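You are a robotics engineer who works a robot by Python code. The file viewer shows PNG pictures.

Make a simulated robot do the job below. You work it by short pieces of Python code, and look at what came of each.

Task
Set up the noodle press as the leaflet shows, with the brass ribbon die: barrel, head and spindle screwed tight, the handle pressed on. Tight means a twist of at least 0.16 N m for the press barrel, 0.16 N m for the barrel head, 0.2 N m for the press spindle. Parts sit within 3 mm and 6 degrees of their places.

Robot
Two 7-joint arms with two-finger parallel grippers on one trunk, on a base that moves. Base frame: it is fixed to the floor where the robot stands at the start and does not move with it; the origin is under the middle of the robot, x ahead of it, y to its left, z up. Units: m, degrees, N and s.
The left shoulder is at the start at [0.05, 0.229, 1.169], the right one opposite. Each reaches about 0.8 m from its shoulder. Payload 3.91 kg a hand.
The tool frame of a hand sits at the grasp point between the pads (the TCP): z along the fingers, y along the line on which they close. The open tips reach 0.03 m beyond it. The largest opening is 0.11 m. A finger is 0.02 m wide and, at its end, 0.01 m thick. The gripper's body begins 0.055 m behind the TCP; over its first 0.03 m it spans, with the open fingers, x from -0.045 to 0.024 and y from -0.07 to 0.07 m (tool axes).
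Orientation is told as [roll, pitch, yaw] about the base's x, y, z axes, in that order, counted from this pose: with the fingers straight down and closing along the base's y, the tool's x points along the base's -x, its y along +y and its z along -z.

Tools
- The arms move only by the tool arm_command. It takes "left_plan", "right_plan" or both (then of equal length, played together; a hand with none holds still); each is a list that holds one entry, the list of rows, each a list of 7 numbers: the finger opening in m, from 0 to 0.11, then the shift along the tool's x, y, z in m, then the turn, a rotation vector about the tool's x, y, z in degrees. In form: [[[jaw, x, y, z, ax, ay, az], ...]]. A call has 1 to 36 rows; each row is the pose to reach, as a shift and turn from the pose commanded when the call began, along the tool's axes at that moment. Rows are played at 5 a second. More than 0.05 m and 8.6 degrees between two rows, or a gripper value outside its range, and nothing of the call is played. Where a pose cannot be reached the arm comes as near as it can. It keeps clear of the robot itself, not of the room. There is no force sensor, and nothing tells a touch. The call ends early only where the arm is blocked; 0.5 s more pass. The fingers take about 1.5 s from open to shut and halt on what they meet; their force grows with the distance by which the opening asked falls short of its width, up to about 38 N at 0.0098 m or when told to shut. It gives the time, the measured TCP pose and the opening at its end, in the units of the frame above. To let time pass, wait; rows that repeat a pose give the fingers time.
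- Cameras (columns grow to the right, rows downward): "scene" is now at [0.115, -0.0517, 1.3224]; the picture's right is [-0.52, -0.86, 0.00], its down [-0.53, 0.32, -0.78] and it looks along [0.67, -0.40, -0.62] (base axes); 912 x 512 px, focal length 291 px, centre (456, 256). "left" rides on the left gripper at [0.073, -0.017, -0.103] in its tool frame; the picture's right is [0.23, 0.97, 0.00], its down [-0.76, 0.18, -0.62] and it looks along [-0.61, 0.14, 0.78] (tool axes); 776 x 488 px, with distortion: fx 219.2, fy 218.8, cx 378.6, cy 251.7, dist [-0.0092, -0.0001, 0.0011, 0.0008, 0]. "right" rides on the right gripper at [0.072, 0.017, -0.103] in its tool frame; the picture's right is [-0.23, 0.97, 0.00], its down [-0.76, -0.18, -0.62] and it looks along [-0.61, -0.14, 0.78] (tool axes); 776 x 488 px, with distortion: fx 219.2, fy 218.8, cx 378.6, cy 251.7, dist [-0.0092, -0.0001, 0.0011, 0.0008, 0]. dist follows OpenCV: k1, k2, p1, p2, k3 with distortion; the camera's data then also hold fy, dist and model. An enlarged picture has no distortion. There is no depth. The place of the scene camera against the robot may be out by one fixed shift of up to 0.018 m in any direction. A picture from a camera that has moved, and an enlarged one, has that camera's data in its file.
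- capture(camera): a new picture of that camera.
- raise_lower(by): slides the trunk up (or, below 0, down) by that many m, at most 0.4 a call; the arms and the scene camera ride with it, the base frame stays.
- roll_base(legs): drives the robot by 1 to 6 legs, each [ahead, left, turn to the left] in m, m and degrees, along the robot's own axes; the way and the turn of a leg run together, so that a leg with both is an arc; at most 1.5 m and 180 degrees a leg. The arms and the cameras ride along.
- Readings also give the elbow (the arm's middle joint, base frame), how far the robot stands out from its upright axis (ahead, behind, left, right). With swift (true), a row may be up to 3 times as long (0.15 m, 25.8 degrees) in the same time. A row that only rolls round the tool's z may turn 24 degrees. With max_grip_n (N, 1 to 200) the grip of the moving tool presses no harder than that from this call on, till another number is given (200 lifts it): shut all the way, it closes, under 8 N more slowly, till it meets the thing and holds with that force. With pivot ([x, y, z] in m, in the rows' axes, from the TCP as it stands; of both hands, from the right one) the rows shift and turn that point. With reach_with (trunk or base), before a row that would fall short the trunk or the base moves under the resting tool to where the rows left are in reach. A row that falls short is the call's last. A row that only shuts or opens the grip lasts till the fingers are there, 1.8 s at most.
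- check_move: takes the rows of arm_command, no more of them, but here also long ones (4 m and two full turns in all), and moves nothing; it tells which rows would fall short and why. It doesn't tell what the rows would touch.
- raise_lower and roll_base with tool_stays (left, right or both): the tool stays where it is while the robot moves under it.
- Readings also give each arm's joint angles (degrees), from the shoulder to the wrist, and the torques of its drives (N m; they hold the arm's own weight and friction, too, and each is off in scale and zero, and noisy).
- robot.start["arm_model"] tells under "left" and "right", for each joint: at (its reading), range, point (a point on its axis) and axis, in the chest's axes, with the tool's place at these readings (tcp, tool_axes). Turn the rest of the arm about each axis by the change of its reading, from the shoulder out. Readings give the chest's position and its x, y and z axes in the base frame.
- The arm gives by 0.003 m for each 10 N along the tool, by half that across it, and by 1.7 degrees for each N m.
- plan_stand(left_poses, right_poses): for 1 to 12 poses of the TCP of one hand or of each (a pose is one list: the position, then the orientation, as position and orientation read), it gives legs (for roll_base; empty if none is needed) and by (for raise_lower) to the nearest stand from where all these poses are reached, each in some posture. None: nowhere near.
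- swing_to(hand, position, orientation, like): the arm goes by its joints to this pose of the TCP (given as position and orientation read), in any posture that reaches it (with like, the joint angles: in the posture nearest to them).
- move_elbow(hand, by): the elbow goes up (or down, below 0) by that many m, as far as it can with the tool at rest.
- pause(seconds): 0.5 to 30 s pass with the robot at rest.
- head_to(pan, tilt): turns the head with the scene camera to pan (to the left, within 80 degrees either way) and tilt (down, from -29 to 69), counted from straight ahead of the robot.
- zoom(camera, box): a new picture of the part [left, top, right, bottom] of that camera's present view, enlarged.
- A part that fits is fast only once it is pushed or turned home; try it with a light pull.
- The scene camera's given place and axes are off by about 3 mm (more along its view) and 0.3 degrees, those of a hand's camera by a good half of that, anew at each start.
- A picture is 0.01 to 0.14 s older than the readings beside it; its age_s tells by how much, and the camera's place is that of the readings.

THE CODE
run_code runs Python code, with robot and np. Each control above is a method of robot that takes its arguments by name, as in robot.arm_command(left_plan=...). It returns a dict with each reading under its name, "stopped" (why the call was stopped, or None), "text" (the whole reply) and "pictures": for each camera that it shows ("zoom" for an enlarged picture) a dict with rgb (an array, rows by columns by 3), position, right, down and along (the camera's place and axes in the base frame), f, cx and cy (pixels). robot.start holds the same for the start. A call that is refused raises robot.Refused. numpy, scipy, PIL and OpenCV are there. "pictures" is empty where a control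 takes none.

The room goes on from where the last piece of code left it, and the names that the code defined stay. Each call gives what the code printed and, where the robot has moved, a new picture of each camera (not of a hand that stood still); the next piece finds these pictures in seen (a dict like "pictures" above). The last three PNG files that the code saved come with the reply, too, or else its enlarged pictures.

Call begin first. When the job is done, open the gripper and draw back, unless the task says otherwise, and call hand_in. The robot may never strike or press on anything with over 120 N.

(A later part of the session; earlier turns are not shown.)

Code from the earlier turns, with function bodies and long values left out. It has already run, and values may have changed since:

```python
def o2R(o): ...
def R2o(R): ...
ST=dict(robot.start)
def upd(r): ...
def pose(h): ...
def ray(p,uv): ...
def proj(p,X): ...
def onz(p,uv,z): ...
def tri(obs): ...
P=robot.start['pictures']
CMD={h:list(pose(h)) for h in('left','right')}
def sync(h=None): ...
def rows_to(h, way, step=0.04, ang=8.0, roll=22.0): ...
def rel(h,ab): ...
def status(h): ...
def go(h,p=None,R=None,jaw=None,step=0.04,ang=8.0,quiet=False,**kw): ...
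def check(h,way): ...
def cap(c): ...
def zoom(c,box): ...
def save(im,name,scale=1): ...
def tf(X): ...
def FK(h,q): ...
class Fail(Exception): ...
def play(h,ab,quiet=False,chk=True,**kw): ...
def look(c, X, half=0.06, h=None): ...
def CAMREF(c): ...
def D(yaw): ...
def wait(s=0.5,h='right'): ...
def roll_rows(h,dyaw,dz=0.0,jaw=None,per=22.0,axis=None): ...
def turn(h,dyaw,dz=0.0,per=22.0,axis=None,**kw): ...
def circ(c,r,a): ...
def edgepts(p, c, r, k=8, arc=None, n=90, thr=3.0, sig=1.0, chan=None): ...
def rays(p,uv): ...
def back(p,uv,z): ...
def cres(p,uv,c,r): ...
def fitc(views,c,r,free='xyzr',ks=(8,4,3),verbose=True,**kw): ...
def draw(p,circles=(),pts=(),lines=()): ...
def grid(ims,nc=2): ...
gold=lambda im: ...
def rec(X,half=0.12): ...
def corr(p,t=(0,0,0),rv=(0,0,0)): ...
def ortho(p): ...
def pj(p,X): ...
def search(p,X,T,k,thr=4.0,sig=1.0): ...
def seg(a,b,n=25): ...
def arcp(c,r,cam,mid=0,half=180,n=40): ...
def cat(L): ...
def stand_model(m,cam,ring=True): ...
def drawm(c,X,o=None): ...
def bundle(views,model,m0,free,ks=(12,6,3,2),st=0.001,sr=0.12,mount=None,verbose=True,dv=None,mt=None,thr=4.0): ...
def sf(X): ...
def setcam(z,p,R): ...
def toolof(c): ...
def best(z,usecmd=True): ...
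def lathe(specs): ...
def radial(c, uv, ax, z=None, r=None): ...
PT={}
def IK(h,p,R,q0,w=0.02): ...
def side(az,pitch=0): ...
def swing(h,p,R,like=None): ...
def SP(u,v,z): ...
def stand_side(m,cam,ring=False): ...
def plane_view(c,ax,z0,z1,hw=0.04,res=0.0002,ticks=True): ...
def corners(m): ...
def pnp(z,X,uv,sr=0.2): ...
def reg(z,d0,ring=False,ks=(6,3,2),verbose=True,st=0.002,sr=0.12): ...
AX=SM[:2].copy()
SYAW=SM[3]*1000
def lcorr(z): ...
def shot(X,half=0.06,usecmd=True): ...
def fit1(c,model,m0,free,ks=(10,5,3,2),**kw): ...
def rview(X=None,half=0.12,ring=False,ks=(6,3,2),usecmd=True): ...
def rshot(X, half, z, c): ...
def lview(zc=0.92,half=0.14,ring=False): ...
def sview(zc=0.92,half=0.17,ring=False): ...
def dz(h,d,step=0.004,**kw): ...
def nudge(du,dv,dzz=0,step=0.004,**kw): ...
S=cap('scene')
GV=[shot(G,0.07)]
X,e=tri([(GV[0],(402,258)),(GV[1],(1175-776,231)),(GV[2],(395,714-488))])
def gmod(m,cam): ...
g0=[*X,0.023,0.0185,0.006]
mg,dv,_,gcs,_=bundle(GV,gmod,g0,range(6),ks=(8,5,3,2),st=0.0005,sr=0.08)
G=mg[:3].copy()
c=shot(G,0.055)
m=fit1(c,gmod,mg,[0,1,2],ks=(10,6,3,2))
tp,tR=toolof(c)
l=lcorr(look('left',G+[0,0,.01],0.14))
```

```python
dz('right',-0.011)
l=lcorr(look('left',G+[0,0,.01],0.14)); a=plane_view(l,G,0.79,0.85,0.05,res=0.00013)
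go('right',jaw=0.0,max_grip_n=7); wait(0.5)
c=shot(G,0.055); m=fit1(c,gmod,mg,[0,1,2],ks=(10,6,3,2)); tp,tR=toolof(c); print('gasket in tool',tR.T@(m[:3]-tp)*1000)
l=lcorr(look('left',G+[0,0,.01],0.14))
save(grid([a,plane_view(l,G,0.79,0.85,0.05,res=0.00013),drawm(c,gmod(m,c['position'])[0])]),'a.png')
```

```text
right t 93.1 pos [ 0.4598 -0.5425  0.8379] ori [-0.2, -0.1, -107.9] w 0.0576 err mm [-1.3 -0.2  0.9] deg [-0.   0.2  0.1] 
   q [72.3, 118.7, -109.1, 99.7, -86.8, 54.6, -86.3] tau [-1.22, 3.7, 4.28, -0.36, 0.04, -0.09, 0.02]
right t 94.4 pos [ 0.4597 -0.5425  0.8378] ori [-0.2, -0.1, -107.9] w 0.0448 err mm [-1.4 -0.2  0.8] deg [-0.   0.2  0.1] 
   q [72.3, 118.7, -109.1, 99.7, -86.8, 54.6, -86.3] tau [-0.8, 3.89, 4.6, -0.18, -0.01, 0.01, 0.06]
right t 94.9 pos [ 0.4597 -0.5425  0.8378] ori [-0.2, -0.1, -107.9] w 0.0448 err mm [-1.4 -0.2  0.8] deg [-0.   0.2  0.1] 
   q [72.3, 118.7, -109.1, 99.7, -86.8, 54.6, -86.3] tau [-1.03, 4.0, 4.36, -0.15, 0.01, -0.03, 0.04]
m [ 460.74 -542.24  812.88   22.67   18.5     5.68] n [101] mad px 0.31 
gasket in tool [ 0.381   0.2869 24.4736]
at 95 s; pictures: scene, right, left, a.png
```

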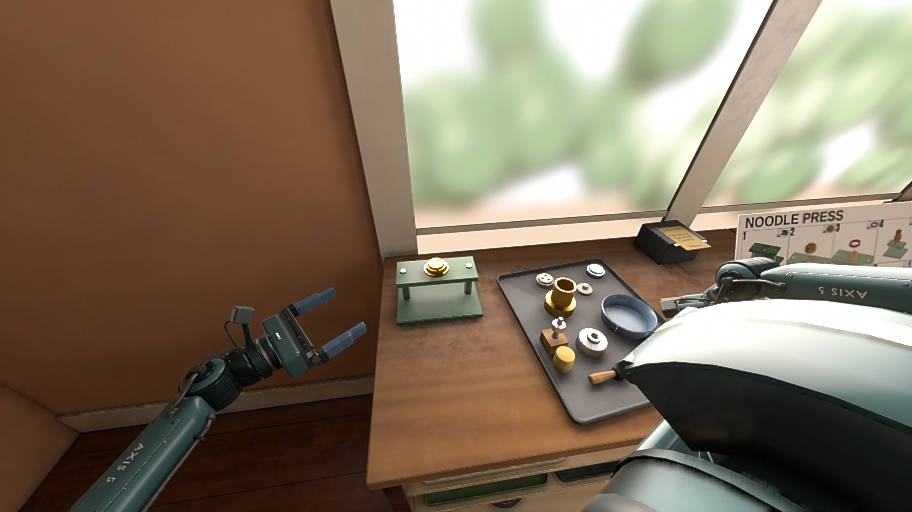

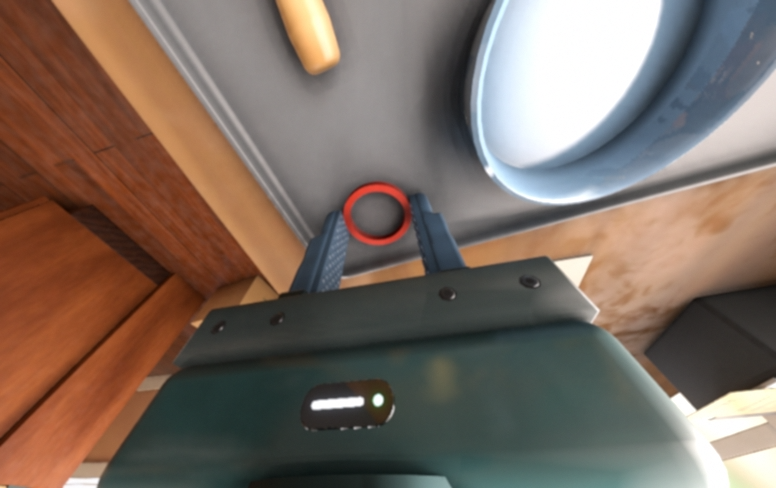

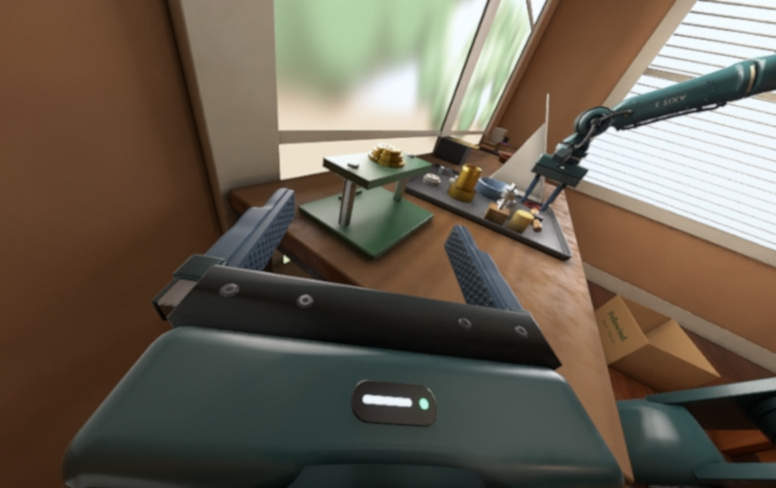

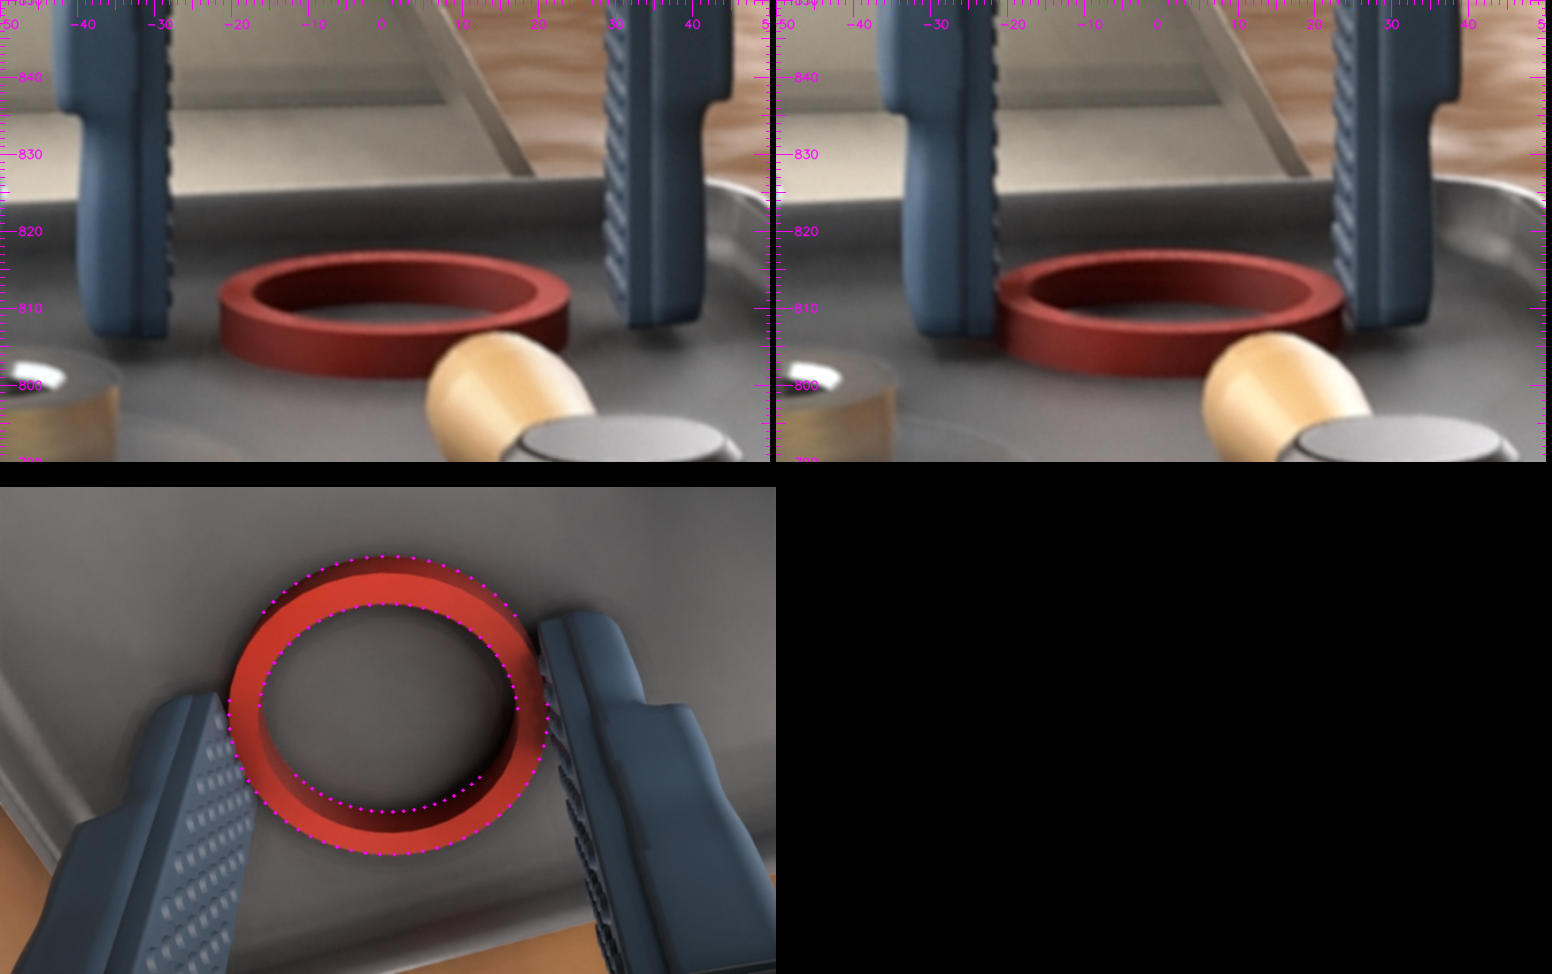

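```python
dz('right',0.02,step=0.01,quiet=True)
go('right',[G[0]+0.01,G[1]+0.02,0.98],quiet=True)
go('right',[0.62,-0.38,1.0],D(-70),quiet=True)
go('right',[*AX,0.99],D(SYAW),quiet=True)
go('right',[*AX,0.958],step=0.016)
c,z,d=rview(); tp,tR=toolof(c); print('true tool',sf(tp),R2o(tR))
q=rshot(tp-[0,0,.025],0.05,z,c)
m=fit1(q,gmod,[tp[0],tp[1],tp[2]-0.0245,*mg[3:]],[0,1,2],ks=(10,6,3,2)); print('gasket',sf(m[:3]),'in tool',tR.T@(m[:3]-tp)*1000)
l=lview(); s=sview()
save(grid([drawm(q,gmod(m,q['position'])[0]),plane_view(l,AX,0.89,0.95,0.045,res=0.00013),plane_view(s,AX,0.89,0.95,0.045,res=0.00013)]),'a.png')
```

```text
right t 101.3 pos [ 0.8303 -0.1682  0.9576] ori [0.2, -0.2, -18.6] w 0.0448 err mm [-0.4  1.2 -0.4] deg [ 0.1 -0.3 -0.1] 
   q [76.9, 42.6, -70.6, 74.3, -102.3, 97.0, -124.8] tau [14.49, 0.86, 5.08, 1.6, 0.0, 0.06, 0.04]
reg shift [-0.41 -0.12  0.04] [-0.   -0.08 -0.  ] inl 72 / 103
true tool [[ -0.7   0.2 957.7]] [  0.1563  -0.2235 -18.576 ]
m [ 829.86 -168.48  933.38   22.67   18.5     5.68] n [86] mad px 0.51 
gasket [[ -1.1   0.5 933.4]] in tool [ 0.4679  0.3195 24.3435]
reg shift [-0.31 -0.25  0.11] [0.03 0.1  0.14] inl 88 / 117
reg shift [-0.3   0.7  -0.25] [-0.05 -0.02 -0.02] inl 95 / 103
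at 101 s; pictures: scene, right, left, a.png
```

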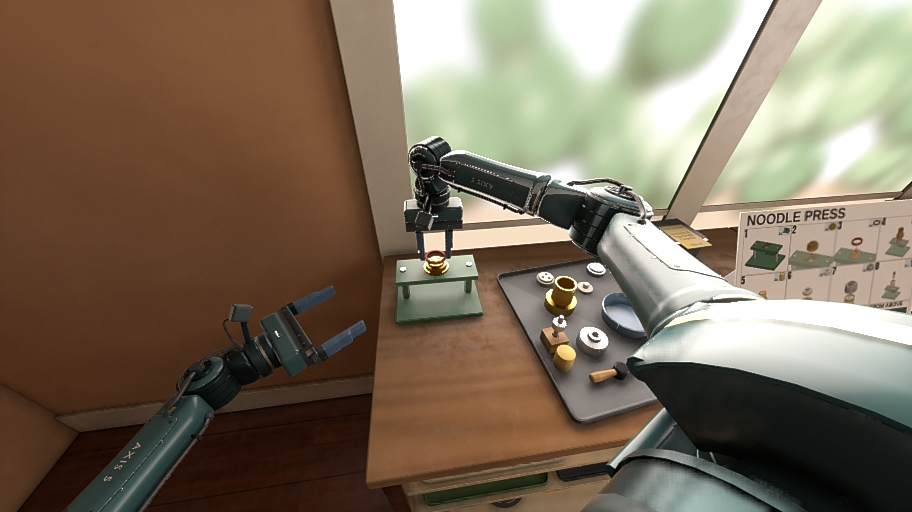

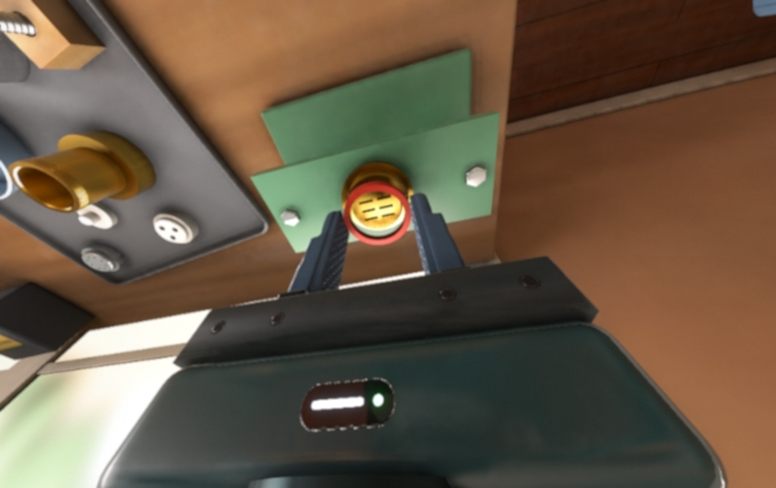

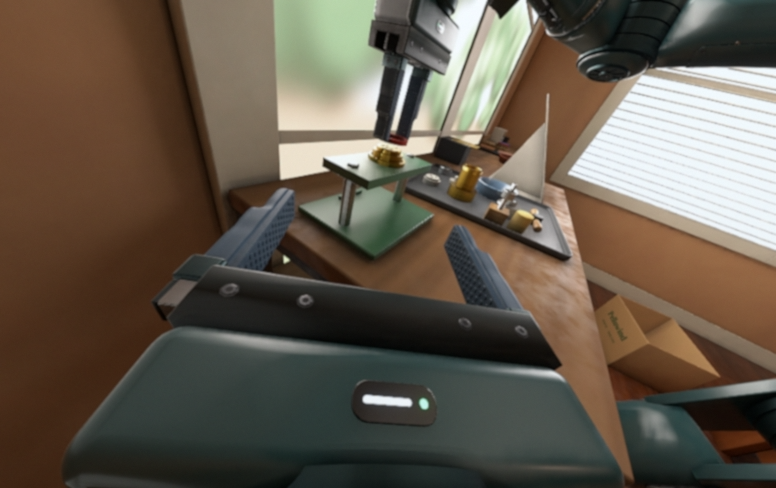

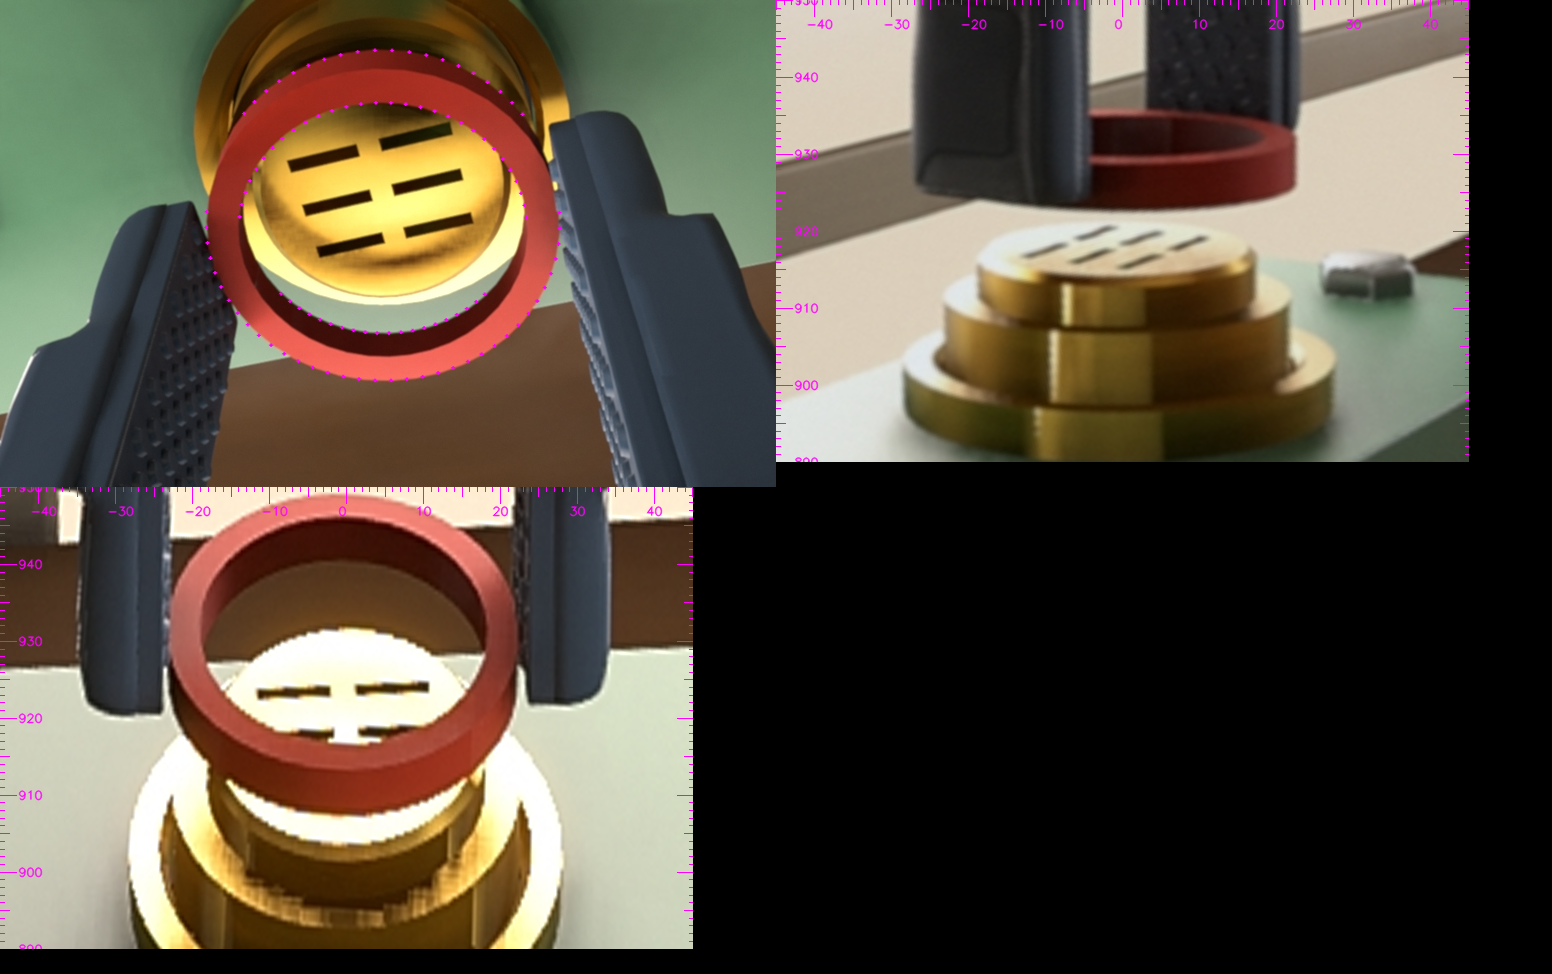

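```python
nudge(1.1,-0.4,-7)
c,z,d=rview(); tp,tR=toolof(c); print('true tool',sf(tp),R2o(tR))
q=rshot(tp-[0,0,.025],0.05,z,c)
m=fit1(q,gmod,[tp[0],tp[1],tp[2]-0.0245,*mg[3:]],[0,1,2],ks=(10,6,3,2)); print('gasket',sf(m[:3]),'in tool',tR.T@(m[:3]-tp)*1000)
l=lview(); s=sview()
save(grid([plane_view(l,AX,0.89,0.95,0.045,res=0.00013),plane_view(s,AX,0.89,0.95,0.045,res=0.00013)]),'a.png')
```

```text
right t 102.0 pos [ 0.8301 -0.1702  0.9499] ori [0.2, -0.2, -18.6] w 0.0448 err mm [-1.6 -0.1 -1.1] deg [ 0.1 -0.3 -0.1] 
   q [76.3, 42.7, -70.8, 74.2, -102.5, 96.3, -125.0] tau [14.56, 1.82, 5.01, 1.95, -0.01, -0.06, 0.07]
reg shift [-1.02  0.46  0.52] [-0.01 -0.04 -0.  ] inl 76 / 103
true tool [[ -0.3  -1.  951.4]] [  0.1514  -0.2064 -18.5482]
m [ 829.93 -169.77  927.06   22.67   18.5     5.68] n [87] mad px 0.47 
gasket [[ -0.6  -0.6 927.1]] in tool [ 0.434   0.308  24.3631]
reg shift [-0.25  0.1   0.37] [0.06 0.1  0.1 ] inl 89 / 117
reg shift [-0.29  0.79 -0.14] [-0.05 -0.02 -0.01] inl 95 / 103
at 102 s; pictures: scene, right, left, a.png
```

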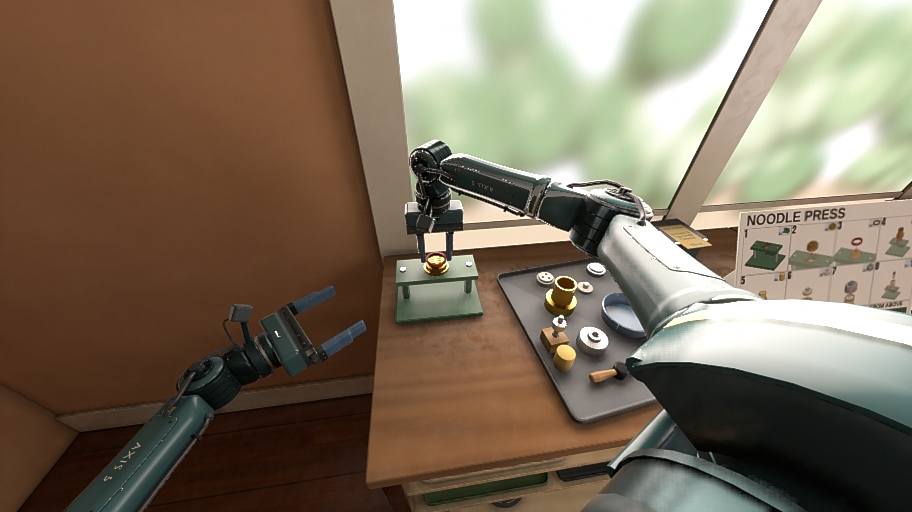

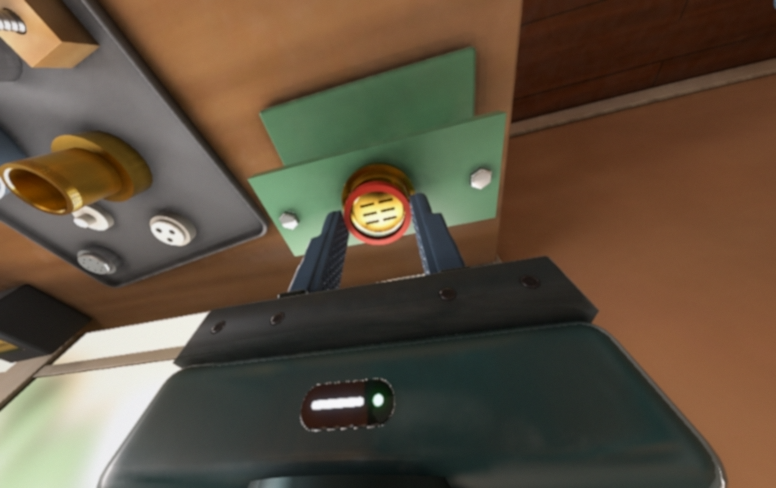

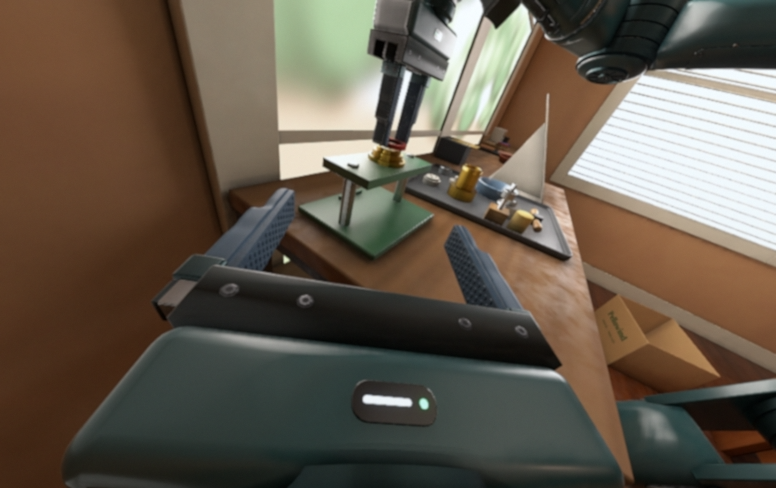

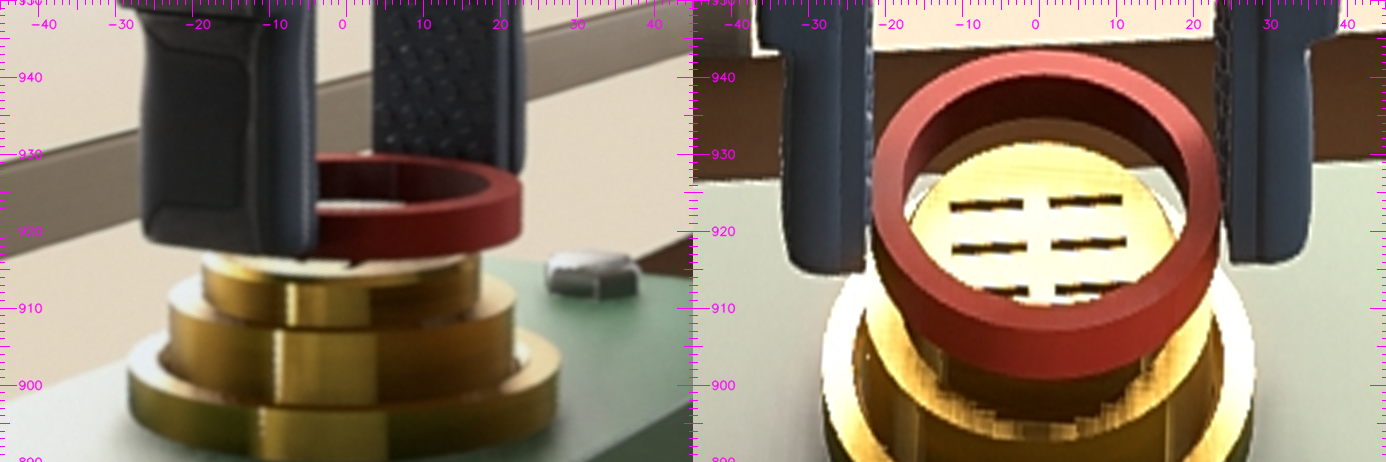

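```python
def toolnow(**kw):
    c,z,d=rview(**kw); tp,tR=toolof(c); return tp,tR
def servo(off_tool,target=(0,0),tol=0.35,n=4,gain=0.8,dzs=0.0,**kw):
    for i in range(n+1):
        tp,tR=toolnow(**kw); X=sf(tp+tR@np.array(off_tool)/1000)[0]; e=X[:2]-np.array(target)
        print('  part',X,'tool',sf(tp)[0],'tilt',np.round(R2o(tR)[:2],2))
        if np.linalg.norm(e)<tol or i==n: return X
        nudge(-gain*e[0],-gain*e[1],dzs,quiet=True)
X=servo([0.4,0.2,24.4],(0.2,0.1))
if np.linalg.norm(X[:2]-[0.2,0.1])<0.5:
    nudge(0,0,-4,step=0.002); X=servo([0.4,0.2,24.4],(0.2,0.1),n=0)
l=lview(); s=sview()
save(grid([plane_view(l,AX,0.89,0.95,0.045,res=0.00013),plane_view(s,AX,0.89,0.95,0.045,res=0.00013)]),'a.png')
```

```text
reg shift [-1.04  0.47  0.52] [-0.01 -0.04 -0.  ] inl 76 / 103
  part [ -0.6  -0.8 927. ] tool [ -0.3  -1.  951.4] tilt [ 0.15 -0.21]
reg shift [-0.25  0.21  0.5 ] [ 0.01 -0.07 -0.03] inl 73 / 103
  part [  0.4   0.1 926.9] tool [  0.8  -0.2 951.3] tilt [ 0.15 -0.15]
right t 103.1 pos [ 0.8317 -0.1708  0.9465] ori [0.2, -0.2, -18.6] w 0.0448 err mm [-0.8 -1.2 -0.5] deg [ 0.1 -0.3 -0.1] 
   q [76.0, 42.4, -70.9, 73.7, -102.7, 95.8, -125.2] tau [14.18, 1.1, 4.89, 1.35, -0.03, -0.04, 0.02]
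reg shift [-0.42  0.16  0.28] [-0.   -0.09  0.  ] inl 75 / 103
  part [  0.6   0.2 923.1] tool [  0.9  -0.  947.5] tilt [ 0.17 -0.23]
reg shift [-0.26 -0.26  0.2 ] [0.04 0.1  0.13] inl 83 / 117
reg shift [-0.23  0.78 -0.16] [-0.05 -0.01 -0.02] inl 94 / 103
at 103 s; pictures: scene, right, a.png
```

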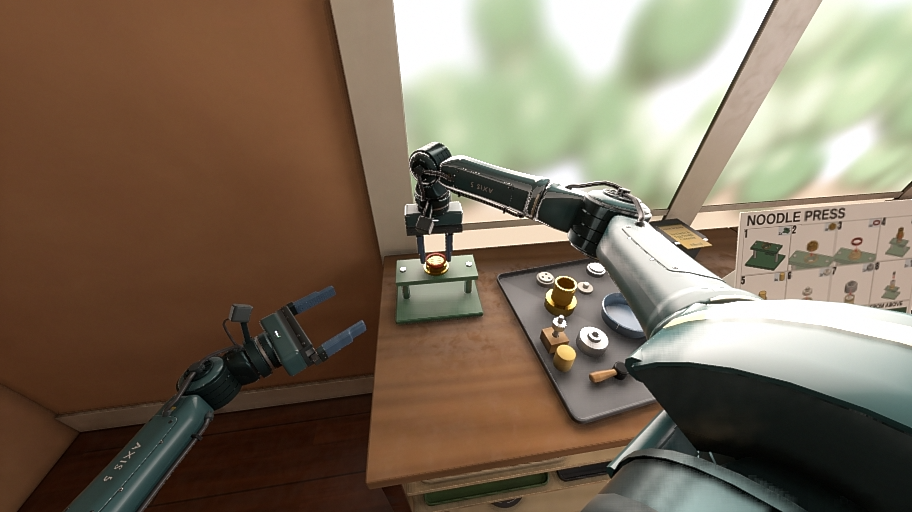

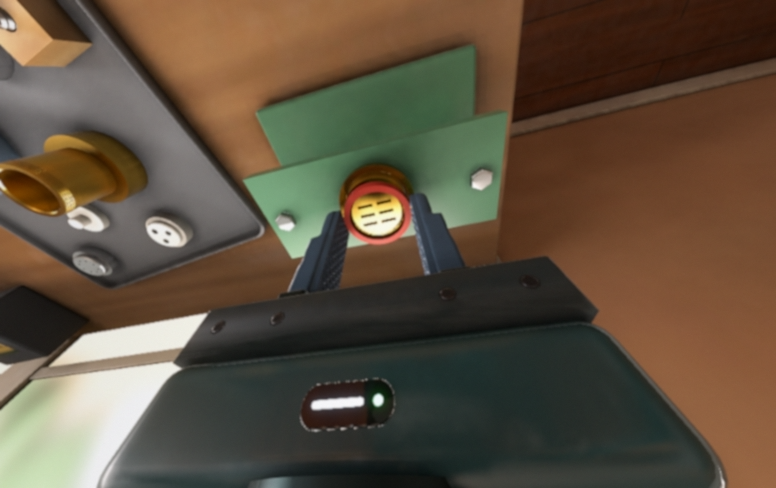

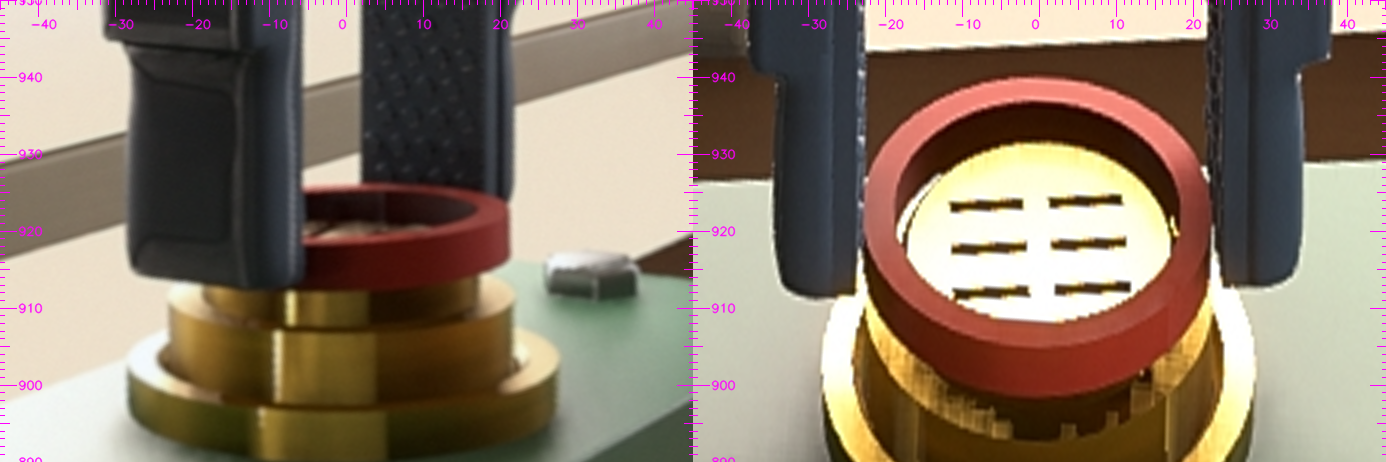

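```python
nudge(-0.2,0,-4.6,step=0.0015); X=servo([0.4,0.2,24.4],(0.2,0.1),n=0)
l=lview(); a=plane_view(l,AX,0.89,0.95,0.045,res=0.00013)
go('right',jaw=0.062); dz('right',0.04,step=0.015)
l=lview(); s=sview(); c,z,d=rview(); q=rshot(SP(0,0,0.915),0.05,z,c)
m=fit1(q,lambda m,cam:cat([arcp(m[:3],m[3],cam,180,100,36),arcp(m[:3],m[4],cam,0,80,30)]),[*AX,0.9178,*mg[3:]],[0,1,2],ks=(10,6,3,2)); print('gasket',sf(m[:3]))
save(grid([a,plane_view(l,AX,0.89,0.95,0.045,res=0.00013),plane_view(s,AX,0.88,0.94,0.045,res=0.00013),q['rgb']]),'a.png')
```

```text
right t 104.2 pos [ 0.8311 -0.1698  0.943 ] ori [0.2, -0.2, -18.6] w 0.0448 err mm [-1.2 -0.3  0.6] deg [ 0.1 -0.3 -0.1] 
   q [75.6, 42.4, -71.1, 73.6, -102.9, 95.4, -125.2] tau [14.32, 1.06, 4.75, 1.5, -0.07, -0.06, 0.06]
reg shift [-0.41 -0.12  0.37] [-0.02 -0.07 -0.02] inl 78 / 103
  part [  0.3   0.3 918.9] tool [  0.6   0.  943.3] tilt [ 0.13 -0.22]
reg shift [-0.04 -0.17  0.33] [0.06 0.12 0.09] inl 87 / 117
right t 104.7 pos [ 0.8316 -0.1691  0.9429] ori [0.1, -0.2, -18.6] w 0.0619 err mm [-0.7  0.4  0.5] deg [ 0.  -0.2 -0.1] 
   q [75.5, 42.4, -71.1, 73.7, -102.9, 95.3, -125.2] tau [14.35, 1.48, 5.35, 1.64, 0.02, 0.06, 0.04]
right t 105.7 pos [ 0.8317 -0.1712  0.9827] ori [0.2, -0.2, -18.6] w 0.0619 err mm [-0.6 -1.7  0.3] deg [ 0.1 -0.3 -0.1] 
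   q [79.5, 42.3, -70.0, 73.7, -101.3, 99.8, -125.1] tau [14.91, 0.57, 5.02, 1.32, 0.06, 0.08, 0.02]
reg shift [-0.64  0.25  0.23] [0.03 0.05 0.13] inl 86 / 117
reg shift [-0.13  0.74 -0.11] [-0.05 -0.01 -0.02] inl 99 / 103
reg shift [-0.13  0.18  0.04] [ 0.   -0.08 -0.03] inl 77 / 103
m [ 831.02 -169.12  918.73   22.67   18.5     5.68] n [63] mad px 0.15 
gasket [[  0.2   0.3 918.7]]
at 106 s; pictures: scene, right, a.png
```

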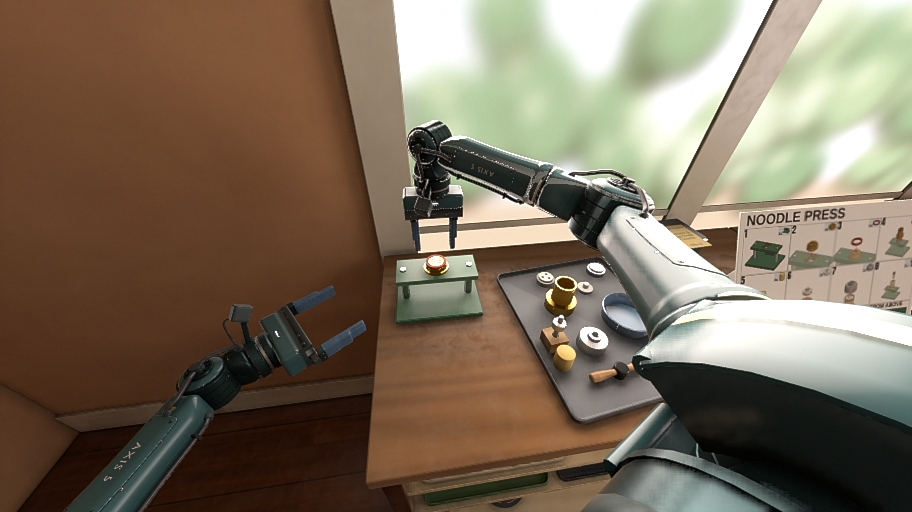

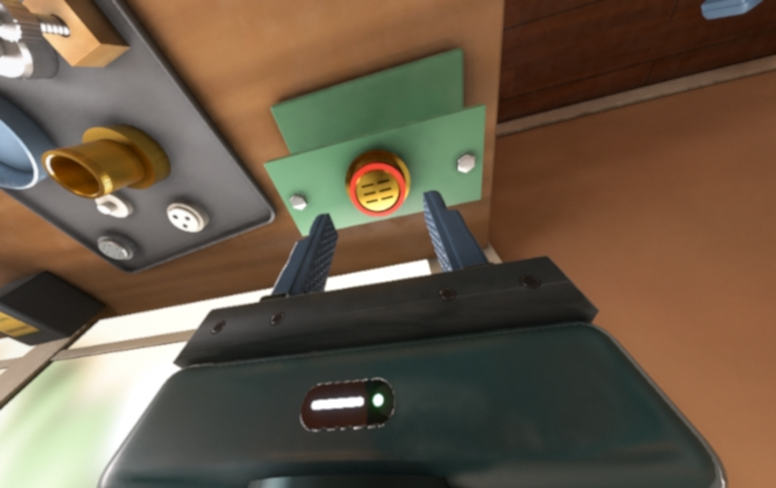

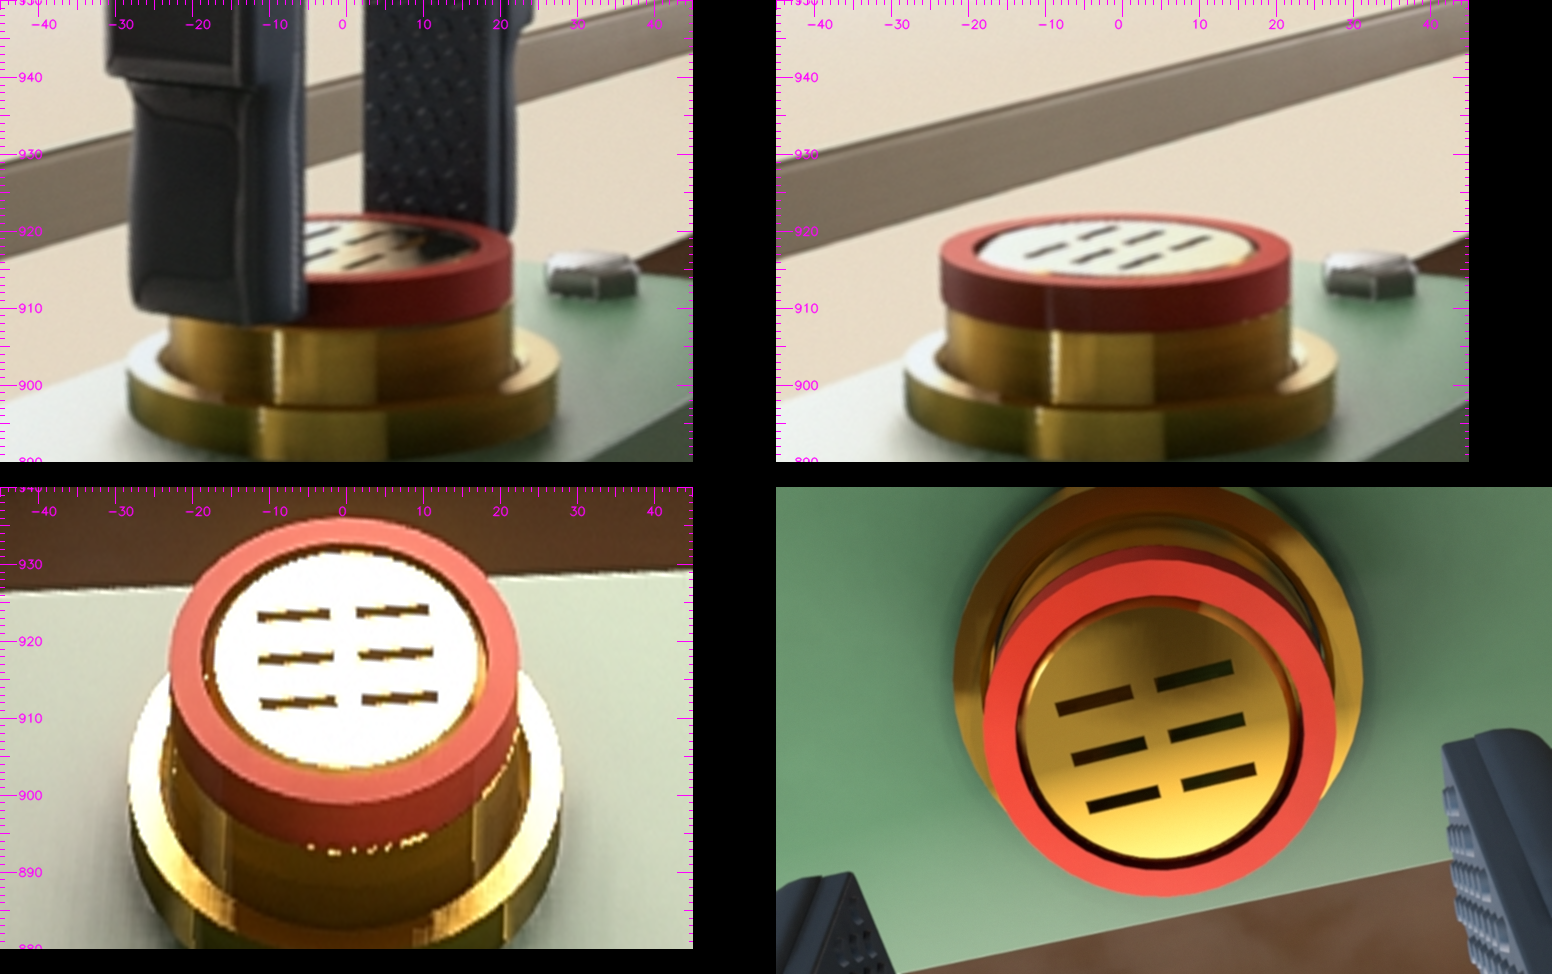

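```python
B=PT['barreltop'].copy();B[2]=0.881
go('right',[*AX,1.0],quiet=True)
go('right',[B[0],B[1],0.99],D(SYAW),jaw=0.07,quiet=True)
go('right',[B[0],B[1],0.94],step=0.02,quiet=True)
BV=[shot(B-[0,0,.015],0.07)]
for i in range(2):
    turn('right',-90,quiet=True); BV.append(shot(B-[0,0,.015],0.07))
turn('right',180,quiet=True); BV.append(shot(B-[0,0,.015],0.07))
save(grid([g['rgb'] for g in BV]),'a.png')
```

```text
at 115 s; pictures: scene, right, a.png
```

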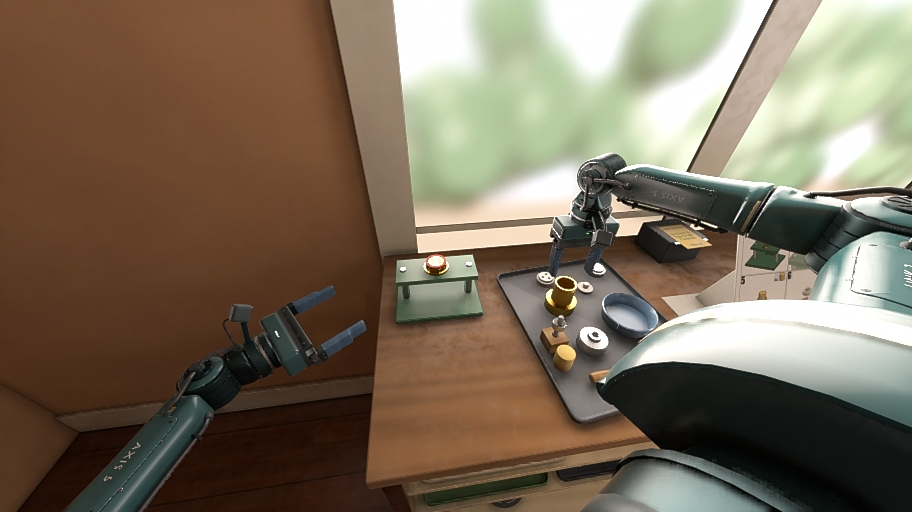

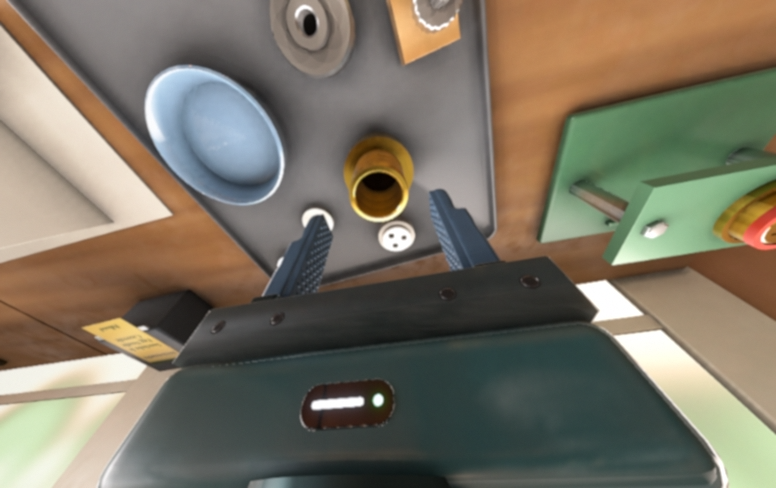

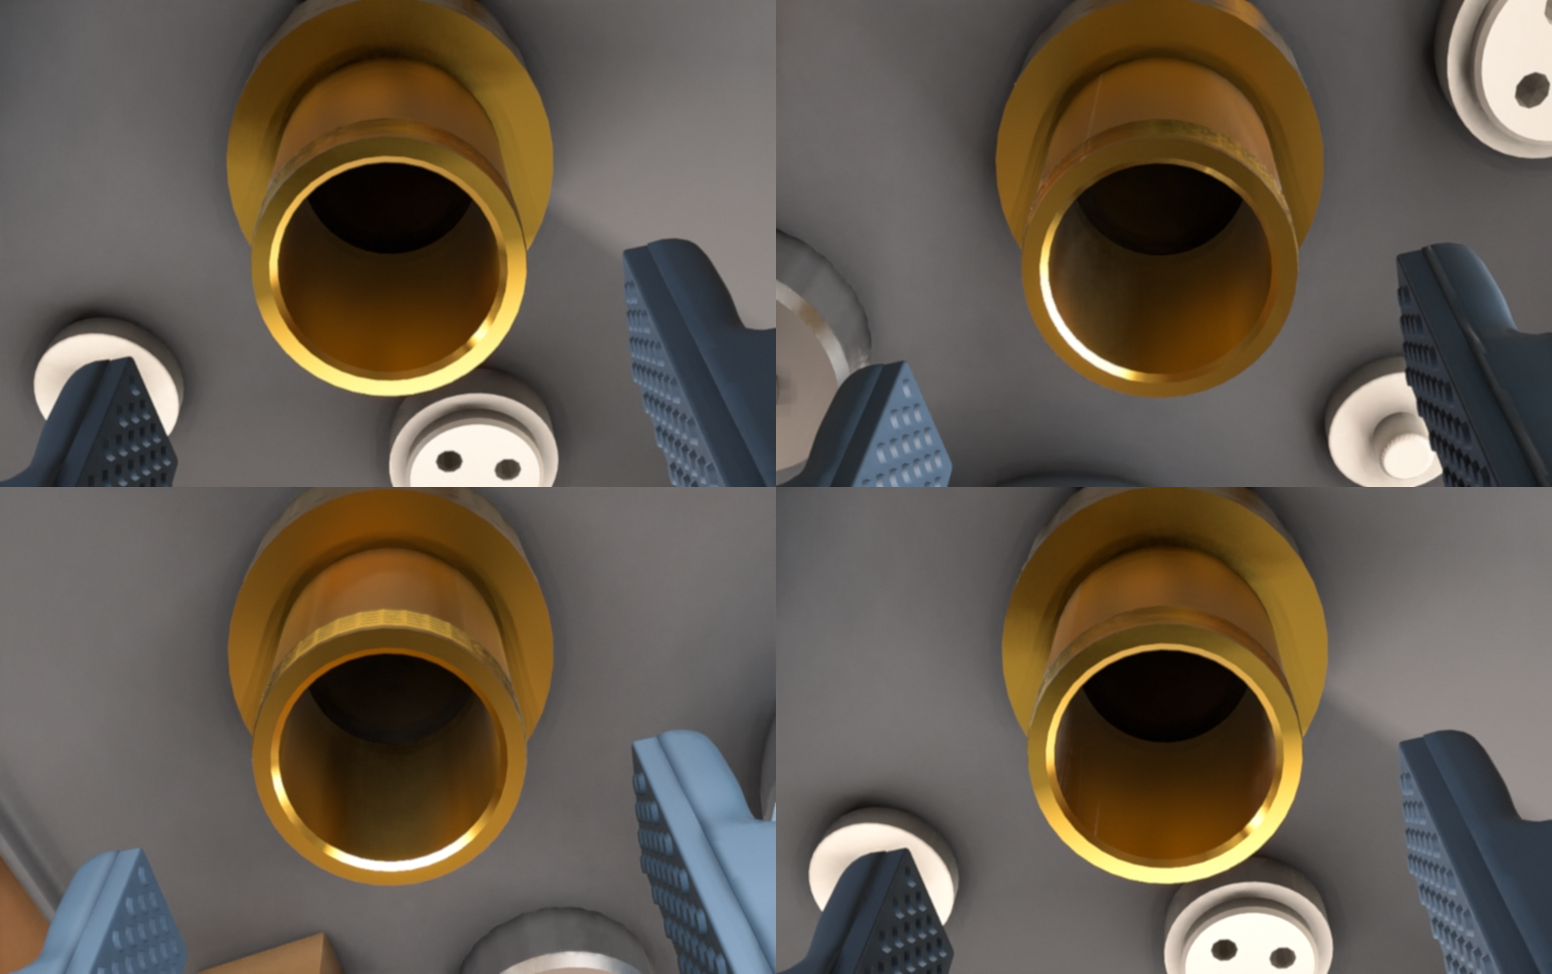

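```python
X,e=tri([(BV[0],(389,270)),(BV[1],(1160-776,272)),(BV[2],(389,761-488))]);print(X,e)
def bmod(m,cam):
    c=m[:3]; cf=[m[0],m[1],m[2]-m[5]]
    return cat([arcp(c,m[3],cam,180,85,40),arcp([m[0],m[1],m[2]-0.0012],m[4],cam,0,55,20),arcp(cf,m[6],cam,95,22,12),arcp(cf,m[6],cam,-95,22,12)])
b0=[X[0],X[1],0.881,0.0237,0.0185,0.05,0.034]
mb,dv,_,bcs,_=bundle(BV,bmod,b0,[0,1,2,3,4,6],ks=(10,6,3,2),st=0.0005,sr=0.08); print(dv[:,:3]*1000)
save(grid([drawm(c,bmod(mb,c['position'])[0]) for c in bcs]),'a.png')
m=fit1(BV[3],bmod,mb,[0,1,2],ks=(6,3,2)); tp,tR=toolof(BV[3]); print('in tool',tR.T@(m[:3]-tp)*1000)
```

```text
[ 0.6765 -0.4171  0.8787] [0.0007696602541978964, 0.00022039126217173784, 0.0005687973915995223]
m [ 676.47 -417.28  879.02   23.66   19.25   50.     34.35] n [84, 84, 84, 84] mad px 0.1 
[[-0.6342 -0.2619 -0.2712]
 [ 0.2937  0.5818 -0.1965]
 [ 0.9364 -0.3536  0.3723]
 [-0.5965  0.0336  0.0956]]
m [ 677.33 -417.41  879.11   23.66   19.25   50.     34.35] n [84] mad px 0.11 
in tool [-0.9426  0.7499 61.3899]
at 115 s; pictures: a.png
```

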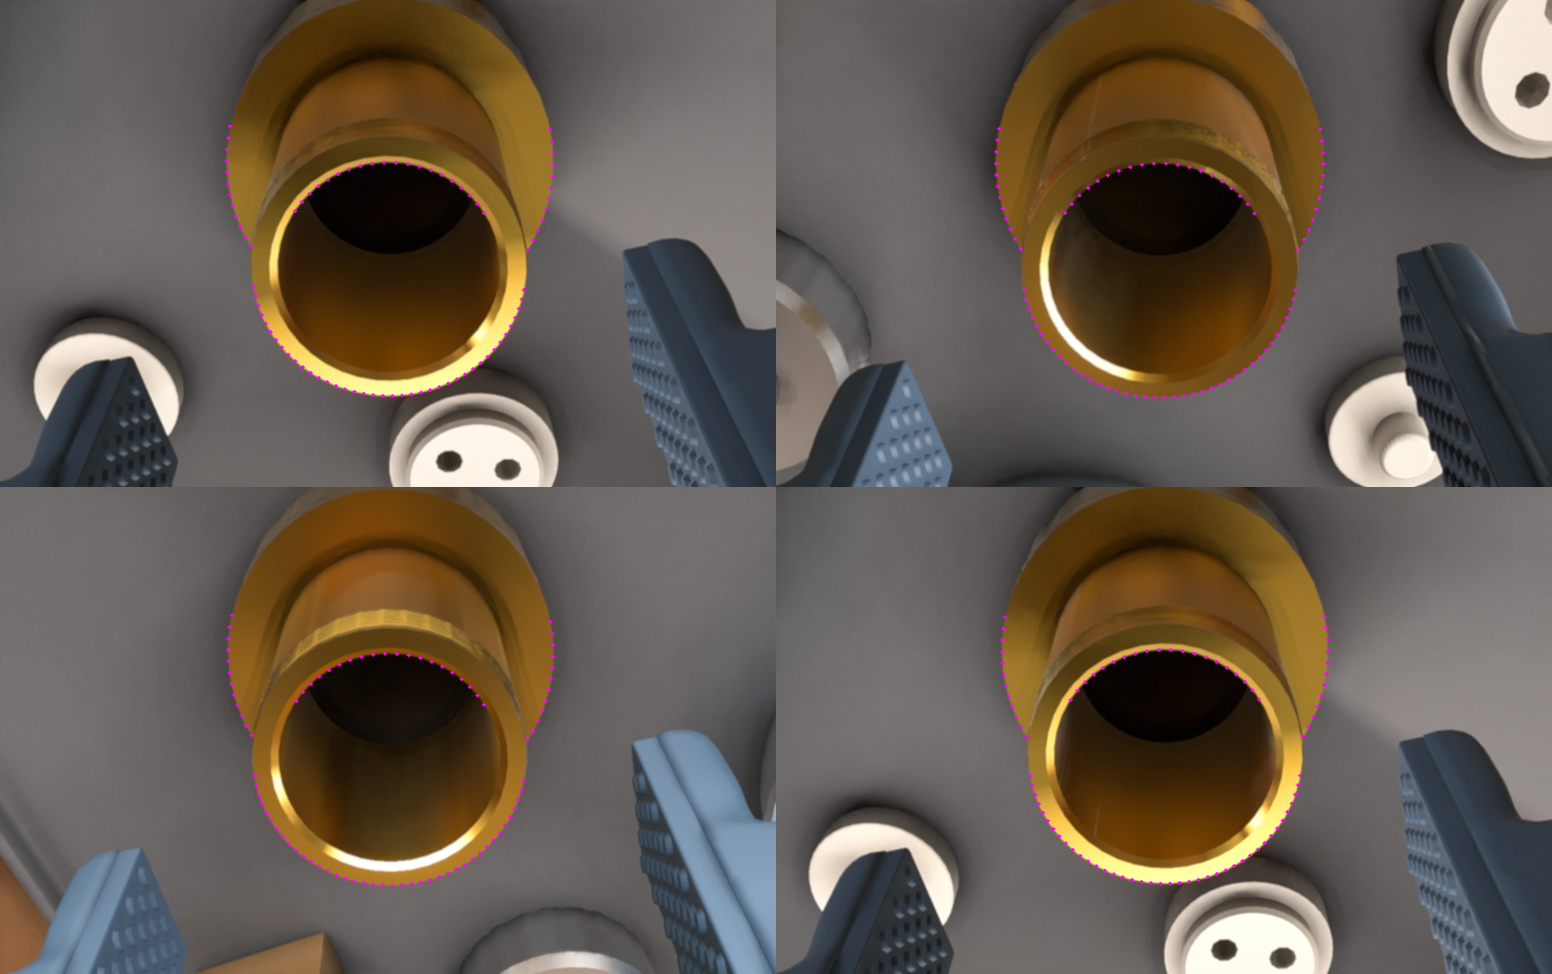

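```python
mb[3:]=[0.02345,0.01908,0.05,0.03405]; mb[2]=0.8805
def intool(model,m0,free=(0,1,2),half=0.06,ks=(10,6,3,2),X=None):
    c=shot(np.array(m0[:3]) if X is None else X,half); m=fit1(c,model,m0,list(free),ks=ks); tp,tR=toolof(c); o=tR.T@(m[:3]-tp)*1000; print('in tool',np.round(o,2)); return o,m,c
def tmove(dx,dy,dzz=0,**kw):
    p,R=CMD['right']; return go('right',p+R@np.array([dx,dy,dzz])/1000,**kw)
go('right',[0.6772,-0.4172,0.882],step=0.015)
o,m,c=intool(bmod,mb,X=mb[:3]-[0,0,.015])
tmove(o[0],o[1]-0.2); o,m,c=intool(bmod,m,X=mb[:3]-[0,0,.015])
save(drawm(c,bmod(m,c['position'])[0]),'a.png')
```

```text
right t 116.4 pos [ 0.6751 -0.4181  0.8825] ori [0.1, 0.1, -18.5] w 0.07 err mm [-2.1 -0.9  0.5] deg [ 0.1  0.1 -0. ] 
   q [47.3, 87.0, -61.6, 93.8, -92.9, 75.9, -147.5] tau [6.57, 8.32, 5.19, 0.97, -0.02, -0.04, 0.06]
m [ 676.62 -416.11  881.62   23.45   19.08   50.     34.05] n [68] mad px 0.15 
in tool [0.07 1.5  0.52]
right t 117.1 pos [ 0.6757 -0.4162  0.8835] ori [0.1, 0.1, -18.5] w 0.07 err mm [-1.8 -0.3  1.5] deg [ 0.1  0.1 -0. ] 
   q [47.4, 86.8, -61.5, 94.1, -93.1, 76.2, -147.2] tau [7.33, 7.36, 5.65, 0.88, -0.06, 0.09, 0.1]
m [ 676.42 -416.52  880.88   23.45   19.08   50.     34.05] n [67] mad px 0.15 
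in tool [-0.03 -0.26  1.47]
at 117 s; pictures: scene, right, a.png
```

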